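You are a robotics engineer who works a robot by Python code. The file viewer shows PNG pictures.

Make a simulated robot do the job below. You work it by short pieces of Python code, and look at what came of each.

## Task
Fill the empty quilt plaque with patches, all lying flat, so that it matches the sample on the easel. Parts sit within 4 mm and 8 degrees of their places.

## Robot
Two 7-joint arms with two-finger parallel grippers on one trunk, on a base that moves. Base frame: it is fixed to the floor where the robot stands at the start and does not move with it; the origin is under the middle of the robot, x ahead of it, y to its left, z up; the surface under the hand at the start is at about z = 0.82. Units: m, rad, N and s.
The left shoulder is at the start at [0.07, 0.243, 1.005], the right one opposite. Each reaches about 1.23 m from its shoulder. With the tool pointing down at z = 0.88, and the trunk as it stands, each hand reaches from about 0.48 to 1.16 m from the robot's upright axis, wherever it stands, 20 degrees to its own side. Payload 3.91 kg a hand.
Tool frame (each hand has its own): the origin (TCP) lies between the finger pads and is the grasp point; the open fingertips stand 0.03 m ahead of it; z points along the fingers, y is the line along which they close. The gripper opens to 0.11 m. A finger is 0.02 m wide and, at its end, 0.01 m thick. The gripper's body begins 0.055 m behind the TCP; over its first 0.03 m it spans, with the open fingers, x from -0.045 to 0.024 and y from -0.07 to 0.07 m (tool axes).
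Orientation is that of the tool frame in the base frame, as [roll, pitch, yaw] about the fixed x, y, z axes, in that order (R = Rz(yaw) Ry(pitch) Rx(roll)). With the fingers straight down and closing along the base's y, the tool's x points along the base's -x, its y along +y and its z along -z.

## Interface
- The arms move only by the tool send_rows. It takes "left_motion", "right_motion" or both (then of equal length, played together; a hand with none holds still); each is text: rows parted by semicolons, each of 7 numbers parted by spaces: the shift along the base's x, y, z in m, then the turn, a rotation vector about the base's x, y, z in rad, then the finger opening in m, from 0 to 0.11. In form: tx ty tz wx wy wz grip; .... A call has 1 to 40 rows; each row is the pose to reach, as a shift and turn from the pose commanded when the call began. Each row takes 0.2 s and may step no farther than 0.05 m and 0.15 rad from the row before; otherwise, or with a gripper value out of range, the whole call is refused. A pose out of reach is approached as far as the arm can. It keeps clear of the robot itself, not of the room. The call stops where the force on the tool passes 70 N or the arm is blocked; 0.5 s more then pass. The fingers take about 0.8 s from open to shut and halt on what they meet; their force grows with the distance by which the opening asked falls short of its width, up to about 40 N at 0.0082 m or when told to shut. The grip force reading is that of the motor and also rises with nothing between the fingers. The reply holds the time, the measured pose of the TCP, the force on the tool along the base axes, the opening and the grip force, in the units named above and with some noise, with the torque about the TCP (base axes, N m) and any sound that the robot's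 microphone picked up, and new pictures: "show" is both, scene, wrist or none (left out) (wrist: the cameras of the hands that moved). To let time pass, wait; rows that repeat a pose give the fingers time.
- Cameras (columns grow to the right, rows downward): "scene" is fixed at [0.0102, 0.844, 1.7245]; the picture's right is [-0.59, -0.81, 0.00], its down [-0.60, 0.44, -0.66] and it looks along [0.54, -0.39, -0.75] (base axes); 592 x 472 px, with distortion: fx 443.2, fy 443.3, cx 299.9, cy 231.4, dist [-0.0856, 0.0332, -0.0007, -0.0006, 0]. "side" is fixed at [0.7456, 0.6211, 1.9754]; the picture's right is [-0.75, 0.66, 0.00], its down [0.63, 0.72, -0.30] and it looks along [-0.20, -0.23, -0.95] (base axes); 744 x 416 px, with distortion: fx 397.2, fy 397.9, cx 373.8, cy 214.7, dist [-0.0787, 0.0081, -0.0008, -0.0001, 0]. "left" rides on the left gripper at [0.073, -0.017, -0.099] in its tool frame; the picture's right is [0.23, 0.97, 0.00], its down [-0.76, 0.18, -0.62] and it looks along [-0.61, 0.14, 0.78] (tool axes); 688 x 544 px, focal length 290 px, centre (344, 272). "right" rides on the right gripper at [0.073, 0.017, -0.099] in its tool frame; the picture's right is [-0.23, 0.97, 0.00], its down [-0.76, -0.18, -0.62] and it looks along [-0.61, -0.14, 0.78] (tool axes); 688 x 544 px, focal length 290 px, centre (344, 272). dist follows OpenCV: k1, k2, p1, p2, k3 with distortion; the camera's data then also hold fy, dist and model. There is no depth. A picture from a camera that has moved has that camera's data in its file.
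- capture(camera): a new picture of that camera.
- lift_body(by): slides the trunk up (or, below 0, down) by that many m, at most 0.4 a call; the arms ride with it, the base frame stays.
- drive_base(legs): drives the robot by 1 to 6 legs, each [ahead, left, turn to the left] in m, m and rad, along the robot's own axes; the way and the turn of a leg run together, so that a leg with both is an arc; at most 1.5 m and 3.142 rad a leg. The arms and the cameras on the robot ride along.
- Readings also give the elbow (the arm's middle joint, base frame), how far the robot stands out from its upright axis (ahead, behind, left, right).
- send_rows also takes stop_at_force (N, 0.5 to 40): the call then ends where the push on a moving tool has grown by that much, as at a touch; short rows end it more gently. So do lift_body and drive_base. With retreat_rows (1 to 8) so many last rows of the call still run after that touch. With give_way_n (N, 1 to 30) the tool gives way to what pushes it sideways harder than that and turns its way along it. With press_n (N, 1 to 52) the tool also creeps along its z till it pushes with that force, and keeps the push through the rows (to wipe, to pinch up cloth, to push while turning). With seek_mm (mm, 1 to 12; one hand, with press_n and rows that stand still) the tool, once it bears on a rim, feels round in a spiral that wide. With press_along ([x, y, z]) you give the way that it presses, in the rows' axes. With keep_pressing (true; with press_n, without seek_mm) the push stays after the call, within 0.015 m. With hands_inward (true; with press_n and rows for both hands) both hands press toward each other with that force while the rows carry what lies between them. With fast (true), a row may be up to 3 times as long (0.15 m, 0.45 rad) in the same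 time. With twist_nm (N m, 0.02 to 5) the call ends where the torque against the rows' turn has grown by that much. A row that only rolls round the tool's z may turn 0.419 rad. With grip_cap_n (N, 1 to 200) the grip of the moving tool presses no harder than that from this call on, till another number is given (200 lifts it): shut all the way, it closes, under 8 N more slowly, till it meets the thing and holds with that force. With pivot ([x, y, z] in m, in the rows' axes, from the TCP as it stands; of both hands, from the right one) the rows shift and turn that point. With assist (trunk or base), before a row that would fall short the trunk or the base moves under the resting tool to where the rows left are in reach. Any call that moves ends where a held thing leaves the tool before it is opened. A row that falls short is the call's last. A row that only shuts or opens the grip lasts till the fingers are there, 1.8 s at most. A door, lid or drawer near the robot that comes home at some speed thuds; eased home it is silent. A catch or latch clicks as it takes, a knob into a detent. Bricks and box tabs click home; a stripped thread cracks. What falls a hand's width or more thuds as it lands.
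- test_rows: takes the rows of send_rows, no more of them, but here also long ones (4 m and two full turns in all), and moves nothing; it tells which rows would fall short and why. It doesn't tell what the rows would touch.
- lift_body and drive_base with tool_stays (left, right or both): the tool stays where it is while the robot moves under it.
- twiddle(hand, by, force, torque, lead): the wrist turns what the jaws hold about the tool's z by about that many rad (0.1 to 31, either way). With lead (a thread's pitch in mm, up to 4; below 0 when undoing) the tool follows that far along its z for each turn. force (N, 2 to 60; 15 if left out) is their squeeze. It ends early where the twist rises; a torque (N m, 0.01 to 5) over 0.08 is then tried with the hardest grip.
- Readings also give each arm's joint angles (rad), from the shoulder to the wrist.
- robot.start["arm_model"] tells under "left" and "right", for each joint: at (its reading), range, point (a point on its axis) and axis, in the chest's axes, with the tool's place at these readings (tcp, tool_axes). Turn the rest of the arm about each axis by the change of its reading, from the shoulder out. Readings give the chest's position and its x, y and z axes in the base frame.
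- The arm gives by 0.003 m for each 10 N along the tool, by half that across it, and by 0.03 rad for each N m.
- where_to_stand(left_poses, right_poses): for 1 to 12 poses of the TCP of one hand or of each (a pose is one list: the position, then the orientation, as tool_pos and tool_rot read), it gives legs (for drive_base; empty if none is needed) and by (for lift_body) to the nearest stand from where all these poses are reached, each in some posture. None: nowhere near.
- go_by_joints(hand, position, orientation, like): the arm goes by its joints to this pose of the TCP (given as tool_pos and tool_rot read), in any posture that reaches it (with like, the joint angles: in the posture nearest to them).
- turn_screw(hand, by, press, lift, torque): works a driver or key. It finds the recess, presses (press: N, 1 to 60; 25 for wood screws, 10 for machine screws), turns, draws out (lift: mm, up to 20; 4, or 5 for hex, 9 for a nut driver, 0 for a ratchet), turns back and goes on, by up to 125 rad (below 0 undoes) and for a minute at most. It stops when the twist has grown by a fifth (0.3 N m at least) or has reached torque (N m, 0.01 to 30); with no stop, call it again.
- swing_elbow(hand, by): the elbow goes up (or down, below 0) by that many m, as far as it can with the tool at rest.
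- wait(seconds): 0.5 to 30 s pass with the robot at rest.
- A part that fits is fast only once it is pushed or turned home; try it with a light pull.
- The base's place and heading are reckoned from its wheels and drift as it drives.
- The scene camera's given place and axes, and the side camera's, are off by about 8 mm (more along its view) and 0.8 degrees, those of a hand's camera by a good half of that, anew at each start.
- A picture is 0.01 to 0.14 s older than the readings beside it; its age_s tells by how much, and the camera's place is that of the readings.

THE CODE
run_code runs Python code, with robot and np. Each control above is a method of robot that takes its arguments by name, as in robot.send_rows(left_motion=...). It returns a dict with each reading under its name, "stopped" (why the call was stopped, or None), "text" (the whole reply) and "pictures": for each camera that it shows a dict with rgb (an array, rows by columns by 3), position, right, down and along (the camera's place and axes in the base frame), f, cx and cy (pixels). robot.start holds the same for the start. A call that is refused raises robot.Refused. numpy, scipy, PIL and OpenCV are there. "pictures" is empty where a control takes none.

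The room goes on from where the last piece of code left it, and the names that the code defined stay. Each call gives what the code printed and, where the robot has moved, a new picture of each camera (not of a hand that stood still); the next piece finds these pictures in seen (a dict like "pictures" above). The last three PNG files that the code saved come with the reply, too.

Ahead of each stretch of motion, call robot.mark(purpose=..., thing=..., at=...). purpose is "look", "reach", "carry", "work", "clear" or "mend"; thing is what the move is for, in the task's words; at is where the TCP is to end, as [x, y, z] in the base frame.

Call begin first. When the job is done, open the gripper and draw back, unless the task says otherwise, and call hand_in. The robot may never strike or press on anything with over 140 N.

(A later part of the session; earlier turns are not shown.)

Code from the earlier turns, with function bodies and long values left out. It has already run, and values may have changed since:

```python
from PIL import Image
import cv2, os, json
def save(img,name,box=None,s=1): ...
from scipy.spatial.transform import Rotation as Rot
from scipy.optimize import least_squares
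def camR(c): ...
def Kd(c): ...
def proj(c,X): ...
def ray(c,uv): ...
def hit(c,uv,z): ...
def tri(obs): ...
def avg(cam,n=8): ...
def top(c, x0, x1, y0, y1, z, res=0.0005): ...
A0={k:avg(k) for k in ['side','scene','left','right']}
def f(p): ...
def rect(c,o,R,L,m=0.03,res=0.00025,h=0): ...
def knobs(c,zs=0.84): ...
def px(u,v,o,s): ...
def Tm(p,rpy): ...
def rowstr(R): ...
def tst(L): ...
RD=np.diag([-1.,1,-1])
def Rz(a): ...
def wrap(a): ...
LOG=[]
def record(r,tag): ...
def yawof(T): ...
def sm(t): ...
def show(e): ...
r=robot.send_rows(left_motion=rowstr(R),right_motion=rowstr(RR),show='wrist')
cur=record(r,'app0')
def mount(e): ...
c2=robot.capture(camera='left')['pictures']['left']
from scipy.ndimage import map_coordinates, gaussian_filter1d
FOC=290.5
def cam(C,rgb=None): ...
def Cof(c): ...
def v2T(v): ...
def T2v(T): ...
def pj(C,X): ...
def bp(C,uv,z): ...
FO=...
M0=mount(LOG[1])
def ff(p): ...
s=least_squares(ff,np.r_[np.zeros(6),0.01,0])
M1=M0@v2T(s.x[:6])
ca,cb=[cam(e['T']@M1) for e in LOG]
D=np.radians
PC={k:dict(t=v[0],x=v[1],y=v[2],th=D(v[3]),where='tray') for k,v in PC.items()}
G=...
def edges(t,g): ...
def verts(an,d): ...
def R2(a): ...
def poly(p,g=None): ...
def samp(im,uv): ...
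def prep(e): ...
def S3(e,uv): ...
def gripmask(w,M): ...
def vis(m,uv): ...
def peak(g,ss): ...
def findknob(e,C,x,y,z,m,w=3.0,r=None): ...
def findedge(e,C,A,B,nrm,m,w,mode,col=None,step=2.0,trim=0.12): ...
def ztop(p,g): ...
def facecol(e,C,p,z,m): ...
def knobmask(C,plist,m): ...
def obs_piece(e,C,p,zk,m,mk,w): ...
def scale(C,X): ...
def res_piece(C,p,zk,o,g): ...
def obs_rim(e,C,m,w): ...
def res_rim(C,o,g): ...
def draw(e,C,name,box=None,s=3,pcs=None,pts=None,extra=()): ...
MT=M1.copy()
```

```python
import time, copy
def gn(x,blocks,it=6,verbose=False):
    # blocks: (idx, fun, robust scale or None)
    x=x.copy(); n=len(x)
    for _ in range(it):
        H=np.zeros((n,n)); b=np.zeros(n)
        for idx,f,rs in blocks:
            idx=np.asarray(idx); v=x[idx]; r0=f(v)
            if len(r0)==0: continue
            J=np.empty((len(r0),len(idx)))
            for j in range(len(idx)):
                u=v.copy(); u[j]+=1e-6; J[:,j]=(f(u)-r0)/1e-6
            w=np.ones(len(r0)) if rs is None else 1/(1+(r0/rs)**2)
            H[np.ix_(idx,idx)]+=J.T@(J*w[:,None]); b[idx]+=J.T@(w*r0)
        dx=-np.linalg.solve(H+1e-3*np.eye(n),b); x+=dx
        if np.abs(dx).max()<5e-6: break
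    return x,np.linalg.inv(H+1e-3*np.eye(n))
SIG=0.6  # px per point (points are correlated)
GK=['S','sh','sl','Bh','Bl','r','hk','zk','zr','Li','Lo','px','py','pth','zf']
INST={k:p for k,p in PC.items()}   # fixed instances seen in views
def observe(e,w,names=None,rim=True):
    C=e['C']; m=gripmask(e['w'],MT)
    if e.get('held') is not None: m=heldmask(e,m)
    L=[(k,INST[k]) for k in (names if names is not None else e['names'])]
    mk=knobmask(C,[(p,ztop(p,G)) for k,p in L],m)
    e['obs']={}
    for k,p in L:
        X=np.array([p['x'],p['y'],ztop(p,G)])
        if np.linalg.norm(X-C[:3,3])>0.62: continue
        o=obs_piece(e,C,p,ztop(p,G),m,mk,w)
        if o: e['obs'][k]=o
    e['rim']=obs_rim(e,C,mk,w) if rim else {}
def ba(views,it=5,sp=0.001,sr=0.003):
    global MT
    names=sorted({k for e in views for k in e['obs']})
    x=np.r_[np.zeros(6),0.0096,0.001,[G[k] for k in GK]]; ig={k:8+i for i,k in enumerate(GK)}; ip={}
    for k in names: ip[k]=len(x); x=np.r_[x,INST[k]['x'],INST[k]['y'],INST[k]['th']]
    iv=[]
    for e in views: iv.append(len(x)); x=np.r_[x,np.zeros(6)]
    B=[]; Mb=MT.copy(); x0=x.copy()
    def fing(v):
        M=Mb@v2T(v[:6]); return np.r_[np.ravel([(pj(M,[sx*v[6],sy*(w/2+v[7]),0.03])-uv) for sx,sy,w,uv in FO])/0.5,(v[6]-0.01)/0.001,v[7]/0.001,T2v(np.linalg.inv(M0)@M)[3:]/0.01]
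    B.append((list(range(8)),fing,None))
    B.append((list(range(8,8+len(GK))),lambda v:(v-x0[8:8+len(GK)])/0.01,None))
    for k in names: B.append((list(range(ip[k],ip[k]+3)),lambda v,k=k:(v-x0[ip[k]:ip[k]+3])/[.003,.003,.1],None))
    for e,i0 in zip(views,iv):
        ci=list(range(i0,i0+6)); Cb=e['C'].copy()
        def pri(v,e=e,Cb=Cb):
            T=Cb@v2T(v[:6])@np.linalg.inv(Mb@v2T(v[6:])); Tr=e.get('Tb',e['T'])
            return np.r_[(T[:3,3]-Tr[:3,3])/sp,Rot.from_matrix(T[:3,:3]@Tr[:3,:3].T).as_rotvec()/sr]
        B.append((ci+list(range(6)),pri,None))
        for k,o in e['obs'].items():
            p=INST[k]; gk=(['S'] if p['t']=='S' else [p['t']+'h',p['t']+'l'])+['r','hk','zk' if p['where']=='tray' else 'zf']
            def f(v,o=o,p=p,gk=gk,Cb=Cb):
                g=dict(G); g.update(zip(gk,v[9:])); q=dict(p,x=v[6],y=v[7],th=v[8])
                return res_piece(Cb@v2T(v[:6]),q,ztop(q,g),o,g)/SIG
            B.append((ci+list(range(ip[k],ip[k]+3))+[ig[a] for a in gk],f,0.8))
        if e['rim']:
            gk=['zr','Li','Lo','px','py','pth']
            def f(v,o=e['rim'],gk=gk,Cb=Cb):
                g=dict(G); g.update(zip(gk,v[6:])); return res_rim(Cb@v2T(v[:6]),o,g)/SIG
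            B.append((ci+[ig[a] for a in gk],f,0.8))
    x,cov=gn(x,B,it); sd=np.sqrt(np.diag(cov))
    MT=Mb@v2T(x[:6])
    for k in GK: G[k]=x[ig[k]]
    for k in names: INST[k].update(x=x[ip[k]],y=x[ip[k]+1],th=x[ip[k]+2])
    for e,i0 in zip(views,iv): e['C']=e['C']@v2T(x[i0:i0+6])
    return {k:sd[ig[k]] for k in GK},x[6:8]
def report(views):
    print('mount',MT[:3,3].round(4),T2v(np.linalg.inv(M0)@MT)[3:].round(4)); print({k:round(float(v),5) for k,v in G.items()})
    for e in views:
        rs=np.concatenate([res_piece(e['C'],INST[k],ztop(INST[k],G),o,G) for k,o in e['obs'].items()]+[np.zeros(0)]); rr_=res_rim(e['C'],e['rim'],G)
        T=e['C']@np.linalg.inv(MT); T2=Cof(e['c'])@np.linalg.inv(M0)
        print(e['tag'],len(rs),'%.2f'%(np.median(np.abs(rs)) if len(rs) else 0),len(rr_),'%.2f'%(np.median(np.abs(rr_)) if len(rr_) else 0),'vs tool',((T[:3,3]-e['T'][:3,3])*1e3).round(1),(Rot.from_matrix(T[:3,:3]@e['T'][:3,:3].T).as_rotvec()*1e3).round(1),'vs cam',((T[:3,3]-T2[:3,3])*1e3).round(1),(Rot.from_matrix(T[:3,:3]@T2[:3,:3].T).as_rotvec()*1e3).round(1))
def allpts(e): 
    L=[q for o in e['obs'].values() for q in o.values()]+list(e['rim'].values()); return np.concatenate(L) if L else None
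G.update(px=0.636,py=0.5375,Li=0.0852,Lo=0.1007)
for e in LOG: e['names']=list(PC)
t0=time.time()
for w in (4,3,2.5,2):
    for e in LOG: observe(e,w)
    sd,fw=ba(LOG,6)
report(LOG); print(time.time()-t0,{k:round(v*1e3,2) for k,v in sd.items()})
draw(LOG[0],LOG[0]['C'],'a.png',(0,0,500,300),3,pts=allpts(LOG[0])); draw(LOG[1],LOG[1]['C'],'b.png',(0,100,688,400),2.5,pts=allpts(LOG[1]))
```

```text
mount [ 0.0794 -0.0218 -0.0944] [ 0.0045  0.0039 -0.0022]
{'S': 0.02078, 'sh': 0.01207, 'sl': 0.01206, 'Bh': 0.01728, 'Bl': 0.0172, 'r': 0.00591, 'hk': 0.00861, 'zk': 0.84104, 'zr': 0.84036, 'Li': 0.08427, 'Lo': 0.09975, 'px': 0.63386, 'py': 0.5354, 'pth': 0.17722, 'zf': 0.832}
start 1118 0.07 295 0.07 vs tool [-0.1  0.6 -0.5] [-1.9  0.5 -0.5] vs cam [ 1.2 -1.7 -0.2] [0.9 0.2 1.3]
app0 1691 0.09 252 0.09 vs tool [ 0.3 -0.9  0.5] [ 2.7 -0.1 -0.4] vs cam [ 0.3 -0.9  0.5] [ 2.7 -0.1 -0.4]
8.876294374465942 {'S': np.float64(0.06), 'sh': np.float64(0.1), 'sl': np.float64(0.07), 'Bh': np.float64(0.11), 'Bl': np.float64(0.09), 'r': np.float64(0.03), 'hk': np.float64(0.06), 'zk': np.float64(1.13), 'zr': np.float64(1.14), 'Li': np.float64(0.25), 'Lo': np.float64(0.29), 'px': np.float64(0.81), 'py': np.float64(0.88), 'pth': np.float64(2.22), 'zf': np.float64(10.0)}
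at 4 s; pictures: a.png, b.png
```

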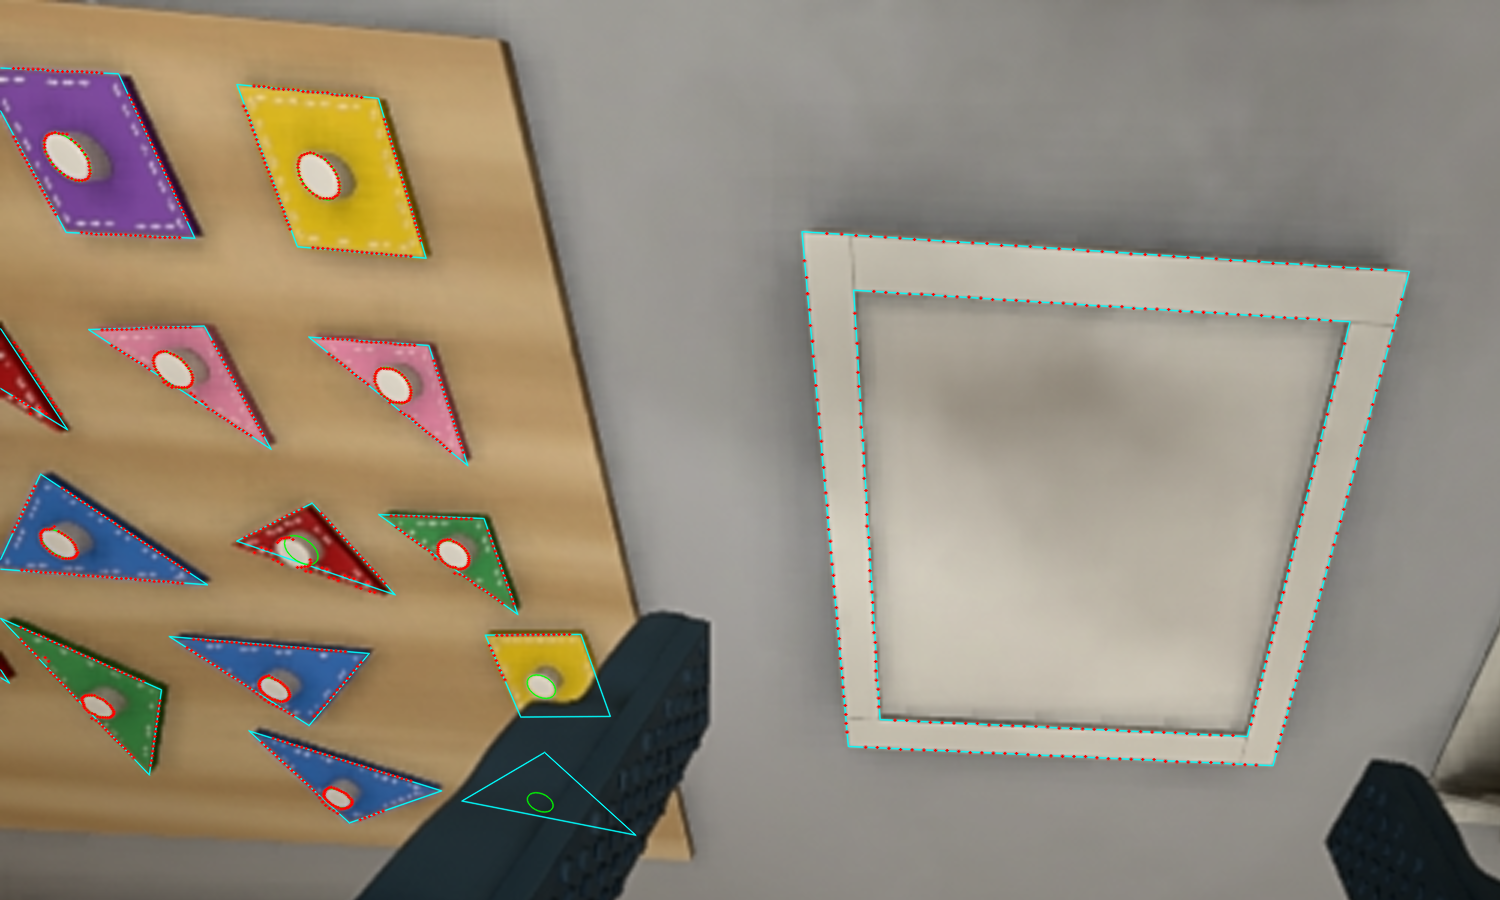

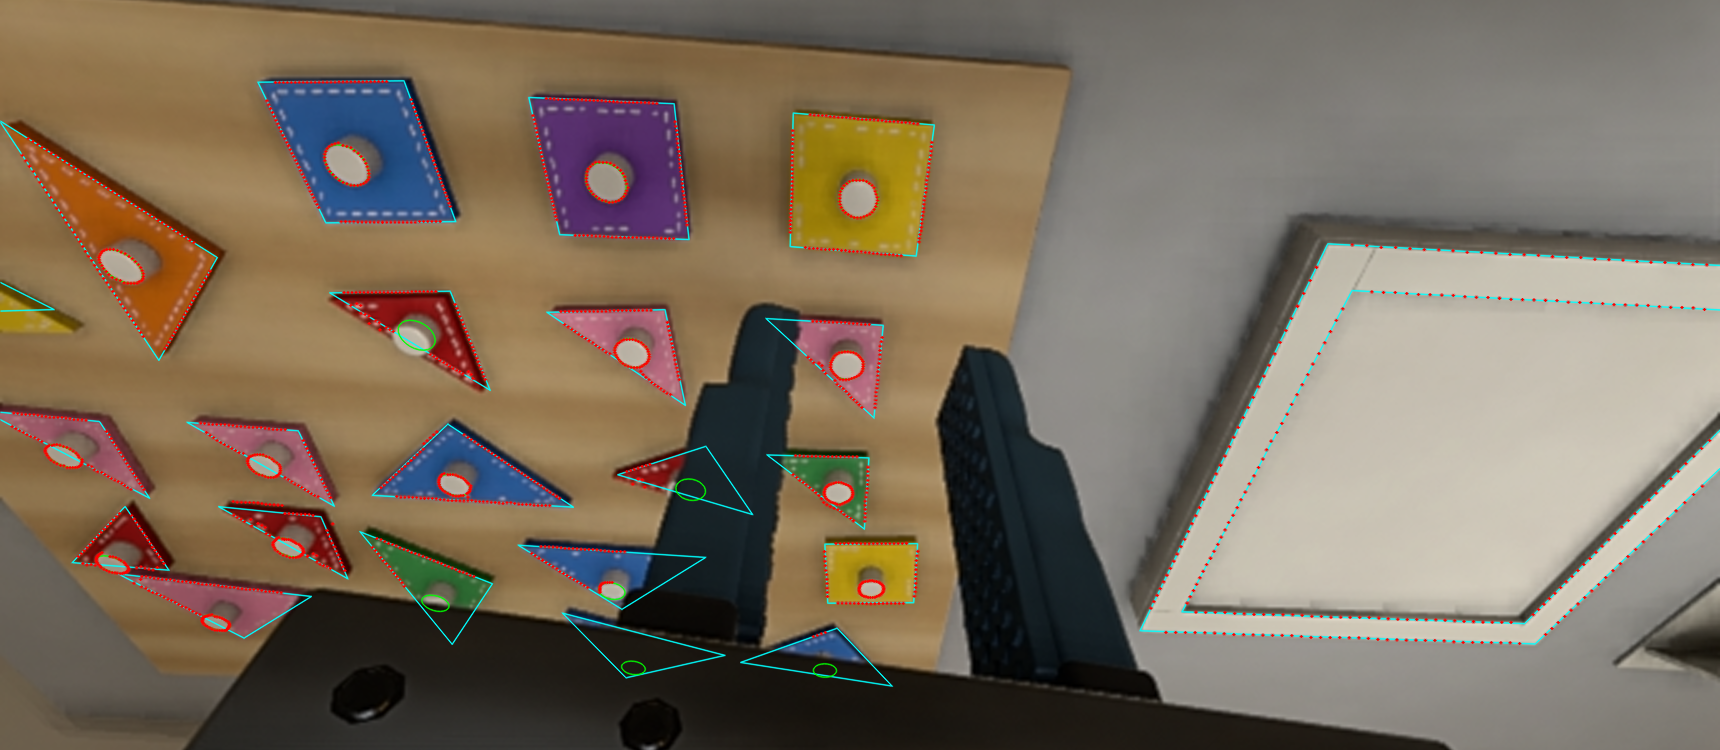

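```python
robot.mark(purpose='reach',thing='yellow square patch (elbow raised to clear the easel)',at=[0.574,0.276,0.961])
r=robot.swing_elbow(hand='left',by=0.24)
print(r['text']); cur=record(r,'elbow'); cur['c']=avg('left',3); show(cur); M=mount(cur); print(M[:3,3].round(4),Rot.from_matrix(M[:3,:3]).as_rotvec().round(4))
```

```text
time_s: 6.7
left_tool_pos: [0.5733, 0.2744, 0.9621]
left_tool_rot: [3.141, 0.0, -3.139]
left_force: [-0.3, 0.6, 0.0]
left_torque: [0.03, -0.03, 0.01]
left_width: 0.0317
left_gripper_force: 0.0
left_joint angles: [2.62, 0.911, -2.471, 2.246, 2.04, -1.258, 0.984]
left_elbow: [0.2687, 0.6538, 1.2937]
right_tool_pos: [0.6987, -0.3264, 1.1442]
right_tool_rot: [-3.14, 0.0, 3.141]
right_force: [-0.5, -0.4, 0.0]
right_torque: [-0.01, 0.0, 0.02]
right_width: 0.1101
right_gripper_force: 0.1
right_joint angles: [2.093, 0.965, -1.602, 1.791, -1.187, 1.885, -2.26]
right_elbow: [0.3656, -0.6667, 1.17]
trunk travel left (down, up): [-0.45, 0.49]
robot x, y, heading: [-0.0015, -0.0007, -0.001]
stands out: [0.762, 0.27, 0.751, 0.752]
chest position: [0.0078, 0.0001, 1.0029]
chest axes: [[1.0, 0.0, -0.0075], [0.0, 1.0, 0.0007], [0.0075, -0.0007, 1.0]]
2 elbow p [0.5733 0.2744 0.9621] yaw 0.15 tilt [0.03 0.  ] w 0.0317 gf 0.0 F [-0.3  0.6  0. ] q [ 2.62  0.91 -2.47  2.25  2.04 -1.26  0.98] el [0.27 0.65 1.29] t 6.7 None
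[ 0.0727 -0.0152 -0.0987] [-0.5702 -0.4496  1.2863]
at 7 s; pictures: scene, side
```

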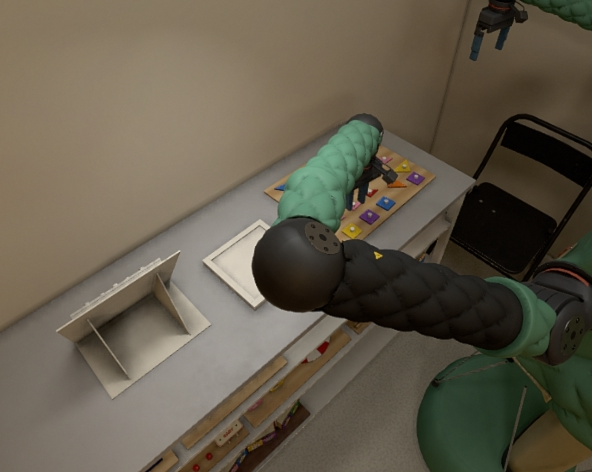

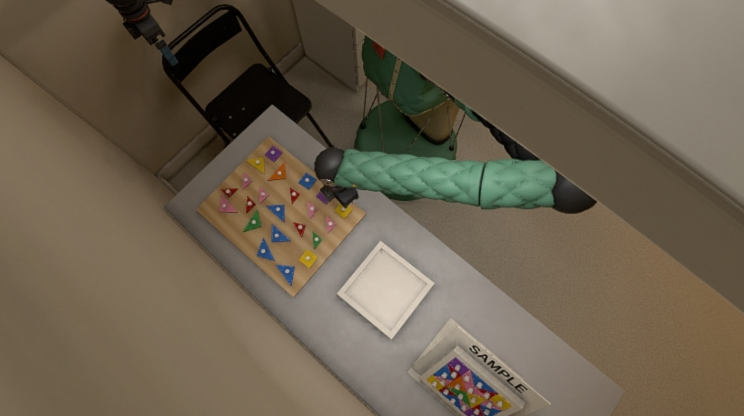

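```python
cur['C']=LOG[1]['C'].copy(); cur['names']=list(PC)
for w in (4,3):
    observe(cur,w); ba(LOG,3)
for k in ['rd1','rd3','rd2','rd4','pk2']: print(k,[ {a:len(b) for a,b in e['obs'].get(k,{}).items()} for e in LOG])
report(LOG)
e=LOG[1]; p=PC['rd1']; m=gripmask(e['w'],MT)
print(len(findknob(e,e['C'],p['x'],p['y'],G['zk'],m,3)))
draw(e,e['C'],'a.png',(120,200,290,280),8,pts=allpts(e))
save(e['c']['rgb'],'b.png',(120,200,290,280),8)
save(cur['c']['rgb'],'c.png',(440,170,688,370),5)
```

```text
rd1 [{1: 9, 2: 19}, {0: 24, 1: 27, 2: 21}, {'k': 21, 0: 24, 1: 27, 2: 21}]
rd3 [{'k': 14, 0: 13, 1: 22, 2: 20}, {0: 7, 1: 4}, {0: 6}]
rd2 [{}, {'k': 36, 0: 21, 1: 19, 2: 12}, {'k': 36, 0: 19, 1: 20, 2: 13}]
rd4 [{}, {'k': 35, 0: 15, 1: 15, 2: 10}, {'k': 36, 0: 15, 1: 15, 2: 11}]
pk2 [{'k': 36, 0: 19, 1: 30, 2: 23}, {'k': 36, 0: 23, 1: 25, 2: 15}, {'k': 36, 0: 23, 1: 25, 2: 14}]
mount [ 0.0793 -0.0218 -0.0944] [ 0.0047  0.0042 -0.0022]
{'S': 0.02076, 'sh': 0.01203, 'sl': 0.01207, 'Bh': 0.0173, 'Bl': 0.01716, 'r': 0.0059, 'hk': 0.00862, 'zk': 0.84108, 'zr': 0.84041, 'Li': 0.08421, 'Lo': 0.09972, 'px': 0.63358, 'py': 0.53542, 'pth': 0.17738, 'zf': 0.832}
start 1118 0.08 295 0.08 vs tool [-0.3  0.6 -0.6] [-2.2  0.4 -0.5] vs cam [ 1.  -1.6 -0.3] [0.6 0.2 1.3]
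app0 1691 0.09 252 0.10 vs tool [ 0.1 -0.8  0.5] [ 2.3  0.1 -0.4] vs cam [ 0.1 -0.8  0.5] [ 2.3  0.1 -0.4]
elbow 1712 0.10 252 0.10 vs tool [ 0.4 -0.   0.1] [ 0.7 -0.1  0.1] vs cam [ 1.1 -1.5 -0.3] [-0.3  1.4 -1.1]
21
at 7 s; pictures: a.png, b.png, c.png
```

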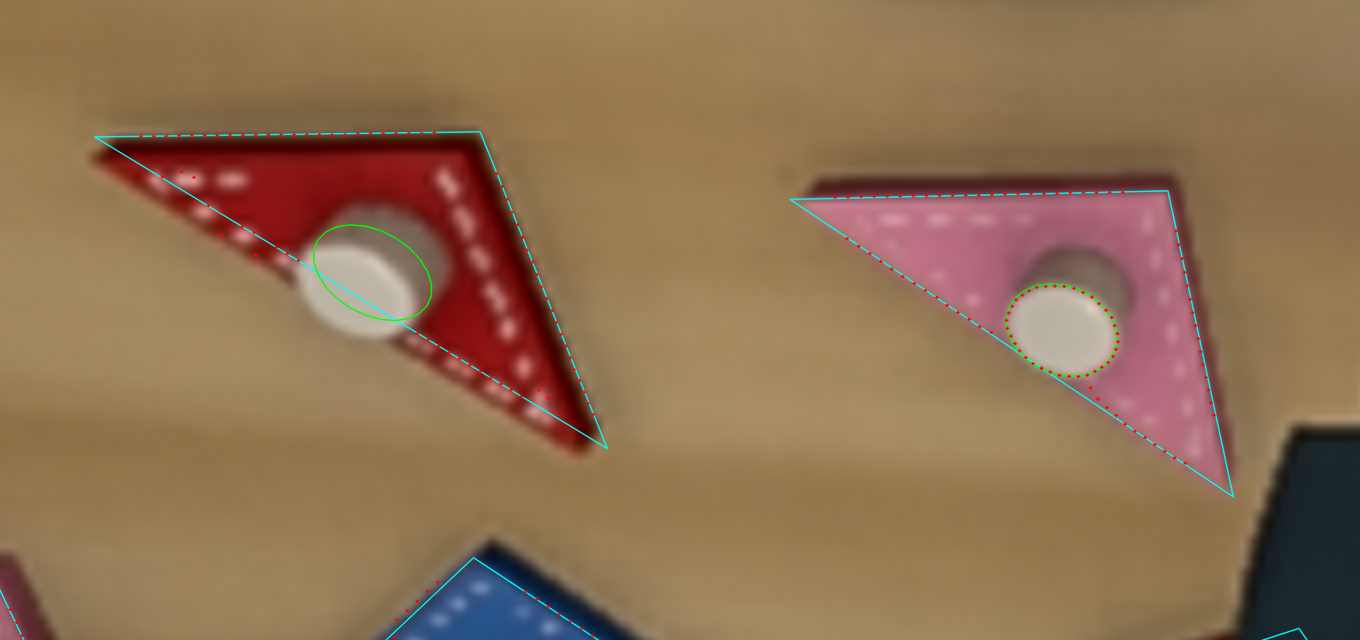

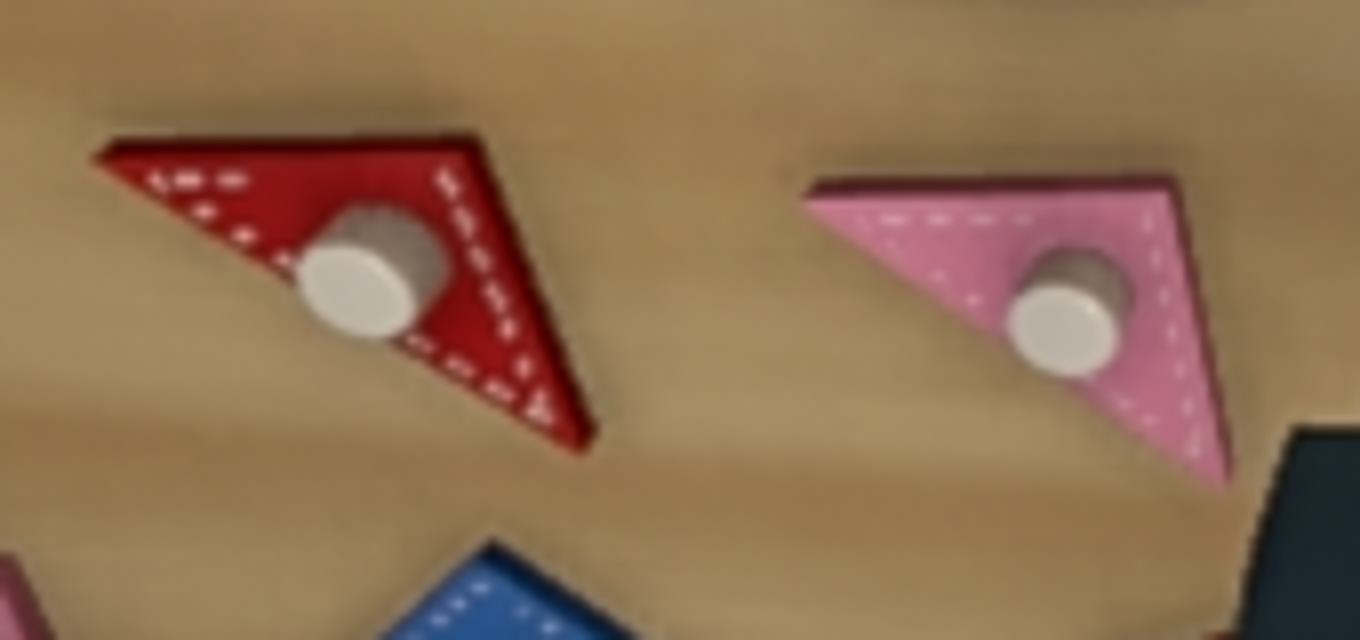

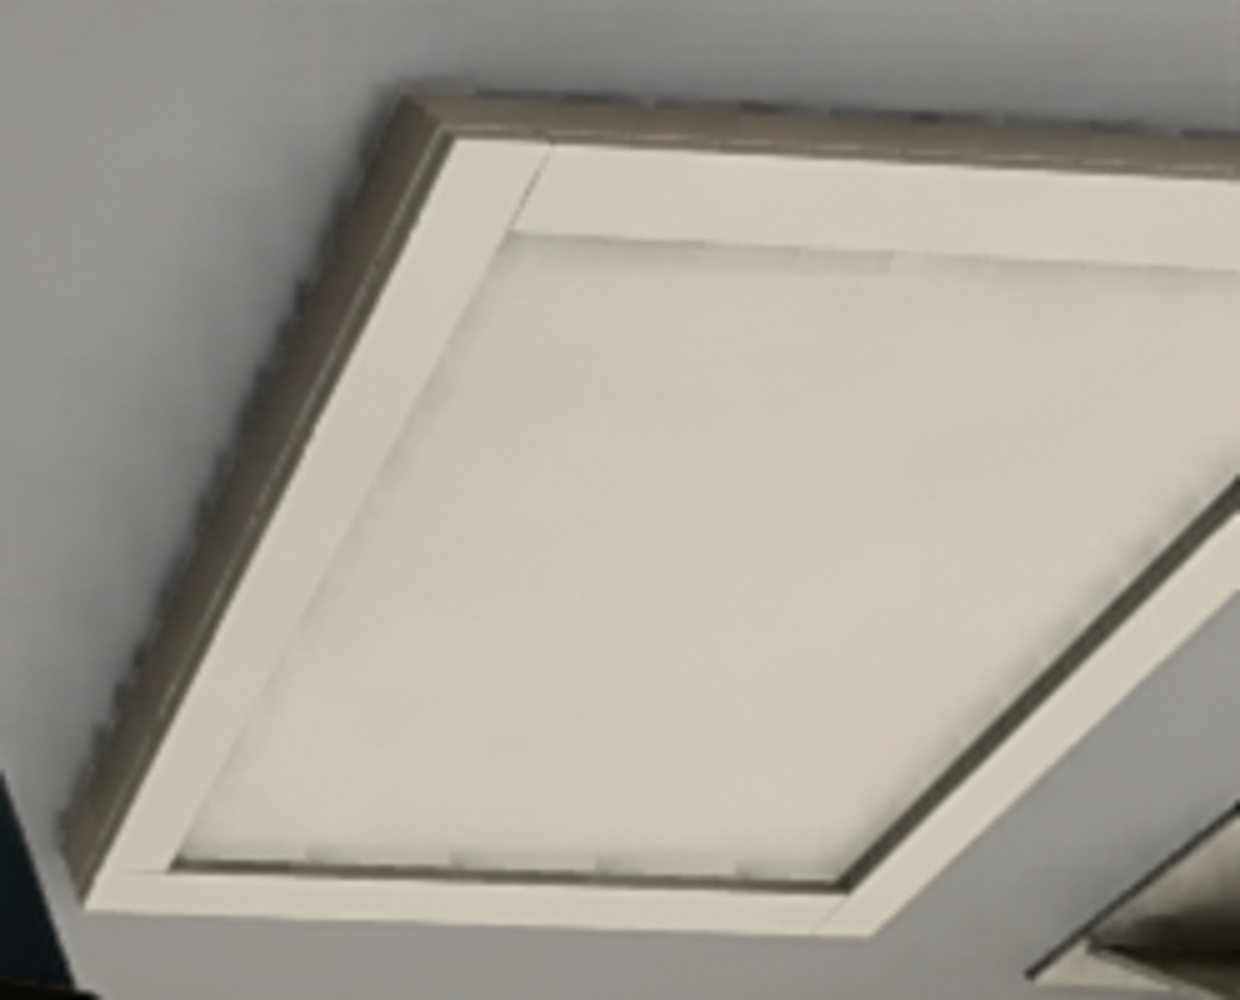

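```python
THK=0.004
def findedge(e,C,A,B,nrm,m,w,mode,col=None,step=2.0,trim=0.1):
    a,b=pj(C,A),pj(C,B); Lp=np.linalg.norm(b-a)
    if not np.isfinite(Lp) or Lp>1500: return np.zeros((0,2))
    k=int(np.clip(Lp/step,4,40)); t=np.linspace(trim,1-trim,k)
    X=A+t[:,None]*(B-A); P=pj(C,X); tg=(b-a)/Lp; n=np.array([tg[1],-tg[0]])
    if (pj(C,X[k//2]+1e-3*nrm)-P[k//2])@n<0: n=-n
    side=(pj(C,X[k//2]-[0,0,THK])-P[k//2])@n   # visible width of the side face, px
    ss=np.arange(-w-0.5,w+0.51,0.25)
    I=np.mean([S3(e,P[:,None]+ss[None,:,None]*n+o*tg) for o in(-1,0,1)],0)
    if mode=='rim': f=-I.mean(2); thr=2.0
    elif side>1.3 and mode=='pc':
        j=np.argmax(col); f=-np.minimum(I[...,j],col[j]*1.08); thr=5.0
    elif side>0.3 and mode=='pc': return np.zeros((0,2))
    else: f=np.linalg.norm(I-col,axis=2); thr=5.0
    g=gaussian_filter1d(f,1.5,axis=1,order=1,mode='nearest')*4
    if mode!='rim' and not(side>1.3 and mode=='pc'):
        back=np.minimum.accumulate(f[:,::-1],1)[:,::-1]; back=np.concatenate([back[:,4:],np.repeat(back[:,-1:],4,1)],1)
        g=np.where(back<14,g*0.1,g)
    g=g*np.exp(-0.5*(ss/(1.5*w))**2)
    s,bb,ok=peak(g,ss); Q=P+s[:,None]*n
    ok&=(bb>thr)&vis(m,Q)
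    return Q[ok]
PC['rd1'].update(x=.6555,y=.134); PC['rd3'].update(x=.7075,y=.2305)
for w in (3,2.5,2):
    for e in LOG: observe(e,w)
    sd,fw=ba(LOG,4)
report(LOG)
for k,p in PC.items(): print(k,round(p['x'],4),round(p['y'],4),round(np.degrees(p['th']),1),end=' | ')
def Tv(e): return e['C']@np.linalg.inv(MT)
def showv(e):
    T=Tv(e); tilt=Rot.from_matrix(T[:3,:3]@(Rz(yawof(T))@RD).T).as_rotvec()
    print('  vision tool',(T[:3,3]*1e3).round(2),'yaw %.2f'%np.degrees(yawof(T)),'tilt',np.degrees(tilt[:2]).round(2),'| vs expected',((T[:3,3]-e['Tx'][:3,3])*1e3).round(2) if 'Tx' in e else '',(np.degrees(Rot.from_matrix(T[:3,:3]@e['Tx'][:3,:3].T).as_rotvec())).round(2) if 'Tx' in e else '')
def Tyaw(p,psi):
    T=np.eye(4); T[:3,:3]=Rz(psi)@RD; T[:3,3]=p; return T
def go(poses,tag,T0=None,**kw):
    # poses: list of (xyz, yaw, grip) in the vision frame; shifts are taken from the hand's seen pose
    global cur
    T0=Tv(cur) if T0 is None else T0; y0=cur.get('psi',yawof(T0)); y0=y0+wrap(yawof(T0)-y0)
    Rt=Rot.from_matrix((Rz(y0)@RD)@T0[:3,:3].T)  # tilt correction
    R=[]; n=len(poses)
    for i,(p,psi,g) in enumerate(poses):
        k=min(1,(i+1)/min(n,3))*kw.get('level',1.0)
        rv=(Rot.from_rotvec([0,0,psi-y0])*Rot.from_rotvec(Rt.as_rotvec()*k)).as_rotvec()
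        R.append([*(np.array(p)-T0[:3,3]),*rv,g])
    kw.pop('level',None)
    r=robot.send_rows(left_motion=rowstr(R),show='wrist',**kw)
    cur=record(r,tag); cur['Tx']=Tyaw(poses[-1][0],poses[-1][1]); cur['psi']=poses[-1][1]
    cur['c']=avg('left',2); show(cur)
    T2=Cof(cur['c'])@np.linalg.inv(M0)
    Tb=cur['T'].copy(); Tb[:3,3]=(cur['T'][:3,3]+T2[:3,3])/2; Tb[:3,:3]=Rot.from_matrix([cur['T'][:3,:3],T2[:3,:3]]).mean().as_matrix(); cur['Tb']=Tb
    Ti=Tb.copy()
    if not r['stopped']:
        Ti[:3,3]=(Tb[:3,3]+cur['Tx'][:3,3])/2; Ti[:3,:3]=Rot.from_matrix([Tb[:3,:3],cur['Tx'][:3,:3]]).mean().as_matrix()
    cur['C']=Ti@MT; cur['r']=r
    return cur
def line(p1,psi1,g1,n,g0=None):
    T=Tv(cur); p0=T[:3,3]; y0=cur.get('psi',yawof(T)); y0=y0+wrap(yawof(T)-y0); g0=g1 if g0 is None else g0
    return [(p0+(np.array(p1)-p0)*sm((i+1)/n),y0+(psi1-y0)*sm((i+1)/n),g0+(g1-g0)*sm((i+1)/n)) for i in range(n)]
p=PC['Ys1']; tgt=[p['x'],p['y'],G['zk']+0.03+0.012]
robot.mark(purpose='reach',thing='yellow square patch',at=[float(v) for v in tgt])
go(line(tgt,0.0,0.024,5,0.032),'hoverYs1')
```

```text
mount [ 0.0794 -0.0219 -0.0944] [ 0.0041  0.0043 -0.002 ]
{'S': 0.02076, 'sh': 0.01204, 'sl': 0.01207, 'Bh': 0.01721, 'Bl': 0.01723, 'r': 0.0059, 'hk': 0.00856, 'zk': 0.84126, 'zr': 0.84064, 'Li': 0.08419, 'Lo': 0.0997, 'px': 0.63357, 'py': 0.53539, 'pth': 0.17729, 'zf': 0.832}
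start 1071 0.07 295 0.08 vs tool [-0.4  0.5 -0.6] [-1.8  0.2 -0.5] vs cam [ 0.9 -1.8 -0.2] [ 1.  -0.   1.3]
app0 1669 0.09 252 0.10 vs tool [ 0.1 -0.7  0.5] [ 2.3  0.2 -0.5] vs cam [ 0.1 -0.7  0.5] [ 2.3  0.2 -0.5]
elbow 1684 0.10 252 0.10 vs tool [0.4 0.1 0. ] [ 0.7 -0.1 -0.1] vs cam [ 1.  -1.4 -0.3] [-0.3  1.5 -1.3]
Ys1 0.5732 0.2724 8.8 | Ps1 0.5857 0.1984 11.1 | Bs 0.5982 0.1247 14.0 | Ps2 0.62 -0.025 8.0 | Ys2 0.7481 0.3201 13.8 | pk1 0.6322 0.2822 144.5 | pk2 0.6446 0.2084 149.9 | rd1 0.6571 0.1347 149.1 | pk3 0.7305 0.071 142.6 | pk4 0.743 -0.0027 140.9 | rd2 0.7792 0.0688 140.7 | rd3 0.7073 0.2309 170.1 | rd4 0.8085 -0.0085 51.1 | gs 0.6932 0.2925 146.0 | bl1 0.8161 0.3123 177.8 | bl2 0.8358 0.2175 -11.8 | bl3 0.7767 0.2053 7.5 | bl4 0.7241 0.1421 188.3 | gr 0.8044 0.1261 111.8 | pkB 0.8434 0.0233 1.7 | or 0.6492 0.0486 101.3 | yl 0.6732 -0.0332 195.2 | 3 hoverYs1 p [0.5716 0.2728 0.8846] yaw 0.09 tilt [0.15 0.29] w 0.0249 gf 0.0 F [ 0.3  0.6 -0.1] q [ 2.32  1.02 -2.27  2.29  1.83 -1.31  1.1 ] el [0.31 0.69 1.2 ] t 8.0 None
at 8 s; pictures: scene, left, side
```

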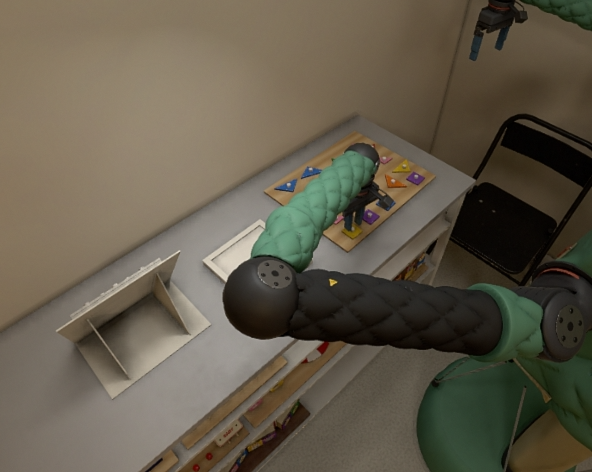

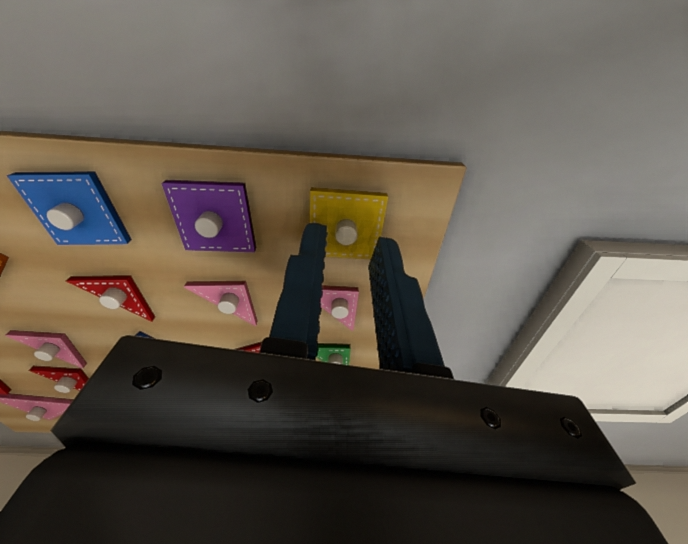

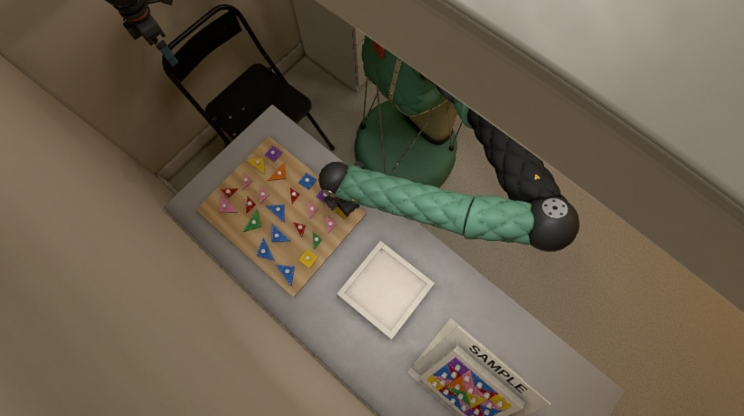

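```python
def fitcam(e,it=5,free=()):
    Cb=e['C'].copy(); Mi=np.linalg.inv(MT); Tr=e.get('Tb',e['T'])
    def pri(v):
        T=Cb@v2T(v)@Mi; return np.r_[(T[:3,3]-Tr[:3,3])/0.002,Rot.from_matrix(T[:3,:3]@Tr[:3,:3].T).as_rotvec()/0.005]
    ci=list(range(6)); B=[(ci,pri,None)]; x=np.zeros(6); ip={}
    rs=e.get('rs',0.8)
    for k,o in e['obs'].items():
        p=INST[k]
        if k in free:
            ip[k]=len(x); v0=np.array([p['x'],p['y'],p['th']]); x=np.r_[x,v0]; ii=list(range(ip[k],ip[k]+3))
            B.append((ci+ii,lambda v,o=o,p=p:res_piece(Cb@v2T(v[:6]),dict(p,x=v[6],y=v[7],th=v[8]),ztop(p,G),o,G)/SIG,rs))
            s_=free[k]; B.append((ii,lambda v,v0=v0,s_=s_:(v-v0)/[s_,s_,s_/0.03],2.0))
        else: B.append((ci,lambda v,o=o,p=p:res_piece(Cb@v2T(v),p,ztop(p,G),o,G)/SIG,rs))
    if e['rim']: B.append((ci,lambda v:res_rim(Cb@v2T(v),e['rim'],G)/SIG,rs))
    x,cov=gn(x,B,it); e['C']=Cb@v2T(x[:6]); e['cov']=cov[:6,:6]
    return {k:x[i:i+3] for k,i in ip.items()}
def active(): return [k for k,p in INST.items() if p.get('live',True) and p['where']!='hand']
def locate(e=None,names=None,rim=True):
    e=e or cur; e['names']=active() if names is None else names
    for w,rs in((6,4),(4,2),(2.5,0.8),(2,0.8)):
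        observe(e,w,rim=rim); e['rs']=rs; fitcam(e)
    rs=np.concatenate([res_piece(e['C'],INST[k],ztop(INST[k],G),o,G) for k,o in e['obs'].items()]+[np.zeros(0)]); rr_=res_rim(e['C'],e['rim'],G)
    print('  fit: pieces %d pts med %.2f in %.2f; rim %d med %.2f in %.2f'%(len(rs),np.median(np.abs(rs)) if len(rs) else 0,np.mean(np.abs(rs)<.6) if len(rs) else 0,len(rr_),np.median(np.abs(rr_)) if len(rr_) else 0,np.mean(np.abs(rr_)<.6) if len(rr_) else 0)); showv(e)
locate()
VIEWS=list(LOG)
for w in (2.5,2):
    for e in VIEWS: observe(e,w)
    sd,fw=ba(VIEWS,4)
report(VIEWS); showv(cur); print(PC['Ys1'])
draw(cur,cur['C'],'a.png',(0,150,688,440),2.5,pts=allpts(cur)); save(cur['c']['rgb'],'b.png',(290,175,410,285),9)
```

```text
fit: pieces 1101 pts med 0.13 in 0.96; rim 104 med 0.09 in 1.00
  vision tool [572.53 273.17 883.35] yaw 0.09 tilt [0.14 0.14] | vs expected [-0.69  0.76  0.09] [0.14 0.14 0.09]
mount [ 0.0794 -0.0219 -0.0943] [ 0.0037  0.0043 -0.0021]
{'S': 0.02075, 'sh': 0.01202, 'sl': 0.01208, 'Bh': 0.01719, 'Bl': 0.01725, 'r': 0.00589, 'hk': 0.00854, 'zk': 0.84148, 'zr': 0.84091, 'Li': 0.08411, 'Lo': 0.09962, 'px': 0.63335, 'py': 0.53522, 'pth': 0.17712, 'zf': 0.832}
start 1068 0.08 295 0.08 vs tool [-0.6  0.4 -0.5] [-2.   0.6 -0.6] vs cam [ 0.8 -1.9 -0.2] [0.8 0.3 1.3]
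app0 1683 0.10 252 0.09 vs tool [-0.  -0.7  0.7] [ 2.1  0.8 -0.6] vs cam [-0.  -0.7  0.7] [ 2.1  0.8 -0.6]
elbow 1684 0.11 252 0.10 vs tool [0.2 0.1 0.3] [ 0.5  0.5 -0.1] vs cam [ 0.9 -1.4 -0.1] [-0.5  2.1 -1.4]
hoverYs1 1102 0.11 104 0.09 vs tool [ 0.8  0.4 -1. ] [-0.2 -2.1 -0.2] vs cam [ 0.3 -0.   0. ] [ 1.4 -1.   0.7]
  vision tool [572.37 273.17 883.6 ] yaw 0.08 tilt [0.14 0.17] | vs expected [-0.85  0.77  0.34] [0.14 0.17 0.08]
{'t': 'S', 'x': np.float64(0.573060970176268), 'y': np.float64(0.27239254245104205), 'th': np.float64(0.15315217117917865), 'where': 'tray'}
at 8 s; pictures: a.png, b.png
```

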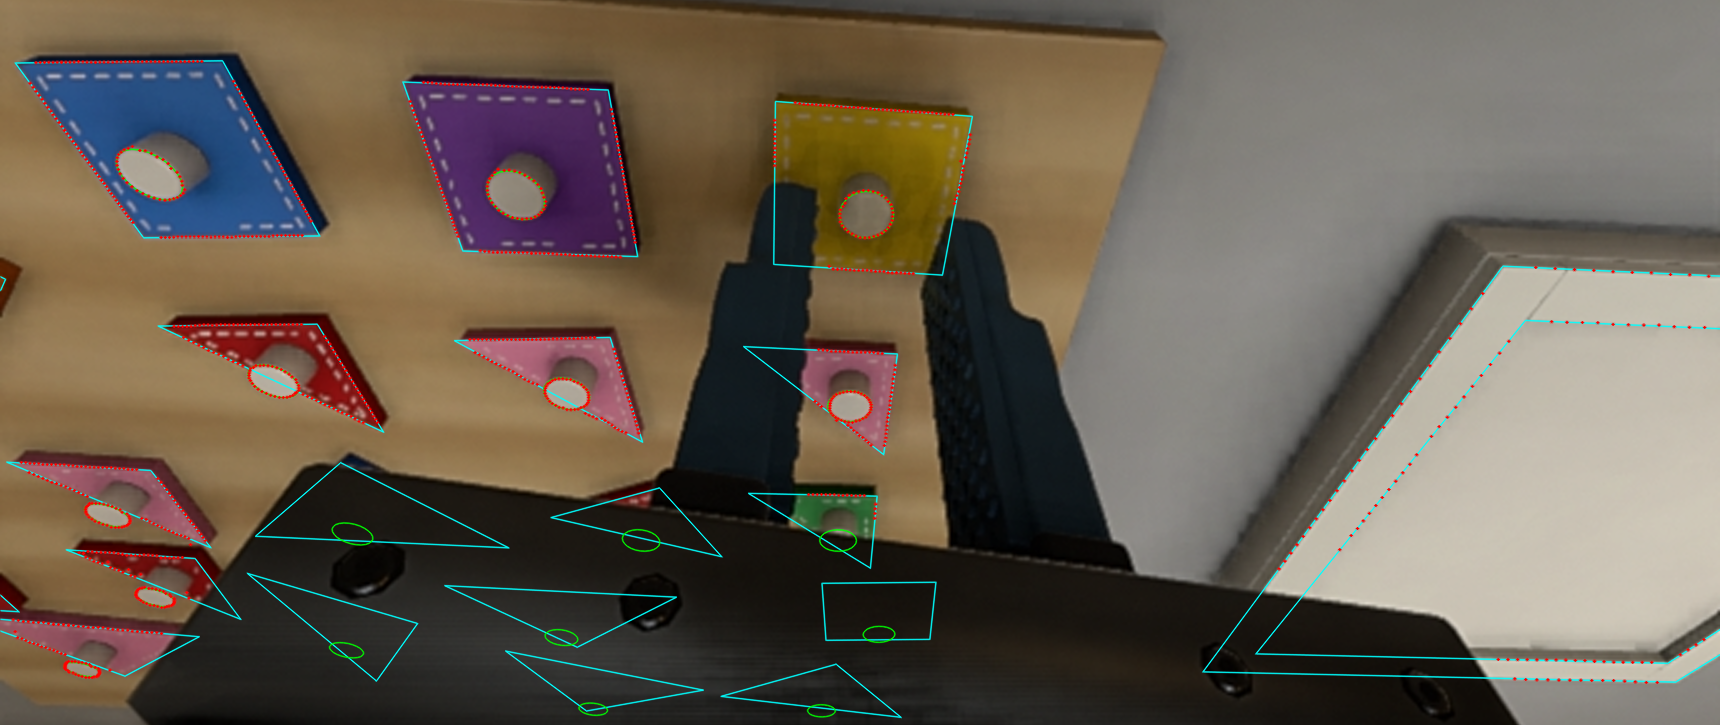

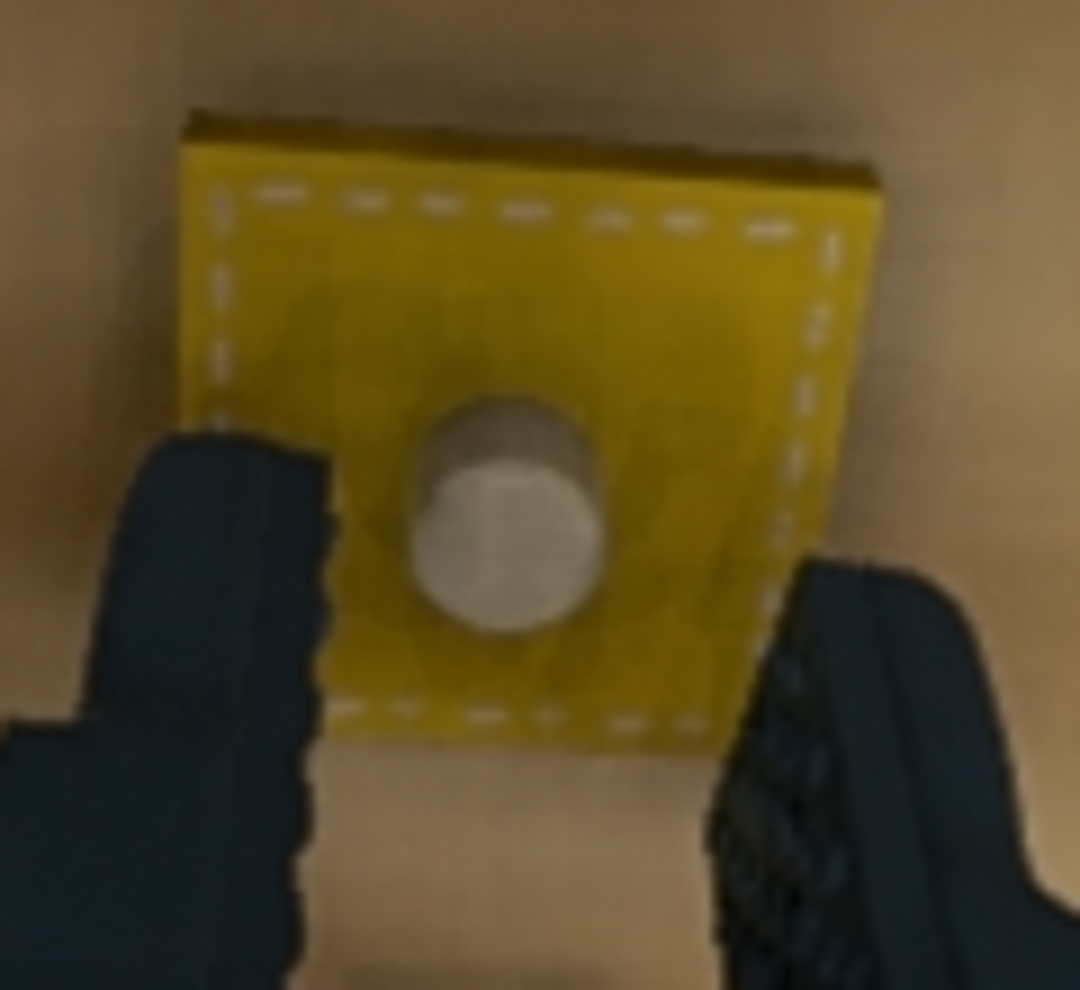

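```python
def grasp(name,dz=0.0018):
    p=INST[name]; tgt=[p['x'],p['y'],ztop(p,G)-G['hk']+dz+0.03]
    robot.mark(purpose='reach',thing=NAME(name),at=[float(v) for v in tgt])
    psi=cur['psi']; L=line(tgt,psi,0.024,3); L.append((L[-1][0],psi,0.0))
    go(L,'grasp'+name,grip_cap_n=16)
COL={'Ys':'yellow square','Ps':'purple square','pkB':'large pink triangle','pk':'small pink triangle','rd':'small red triangle','bl':'large blue triangle','gr':'large green triangle','or':'large orange triangle','yl':'large yellow triangle'}
def NAME(n): return (COL.get(n[:3]) or COL[n[:2]])+' patch'
grasp('Ys1')
locate(names=[k for k in active() if k!='Ys1'])
draw(cur,cur['C'],'a.png',(280,180,420,310),8,pts=allpts(cur)); save(cur['c']['rgb'],'b.png',(280,180,420,310),8)
```

```text
4 graspYs1 p [0.5735 0.2703 0.865 ] yaw -0.43 tilt [-0.09  0.06] w 0.0106 gf 17.7 F [-0.8 -1.1  1.4] q [ 2.21  1.05 -2.18  2.29  1.77 -1.34  1.12] el [0.32 0.7  1.16] t 10.3 None
  fit: pieces 829 pts med 0.12 in 0.95; rim 81 med 0.14 in 1.00
  vision tool [573.38 271.42 864.98] yaw -0.43 tilt [-0.14 -0.03] | vs expected [ 0.32 -0.97  0.25] [-0.14 -0.03 -0.43]
at 10 s; pictures: scene, left, side, a.png, b.png
```

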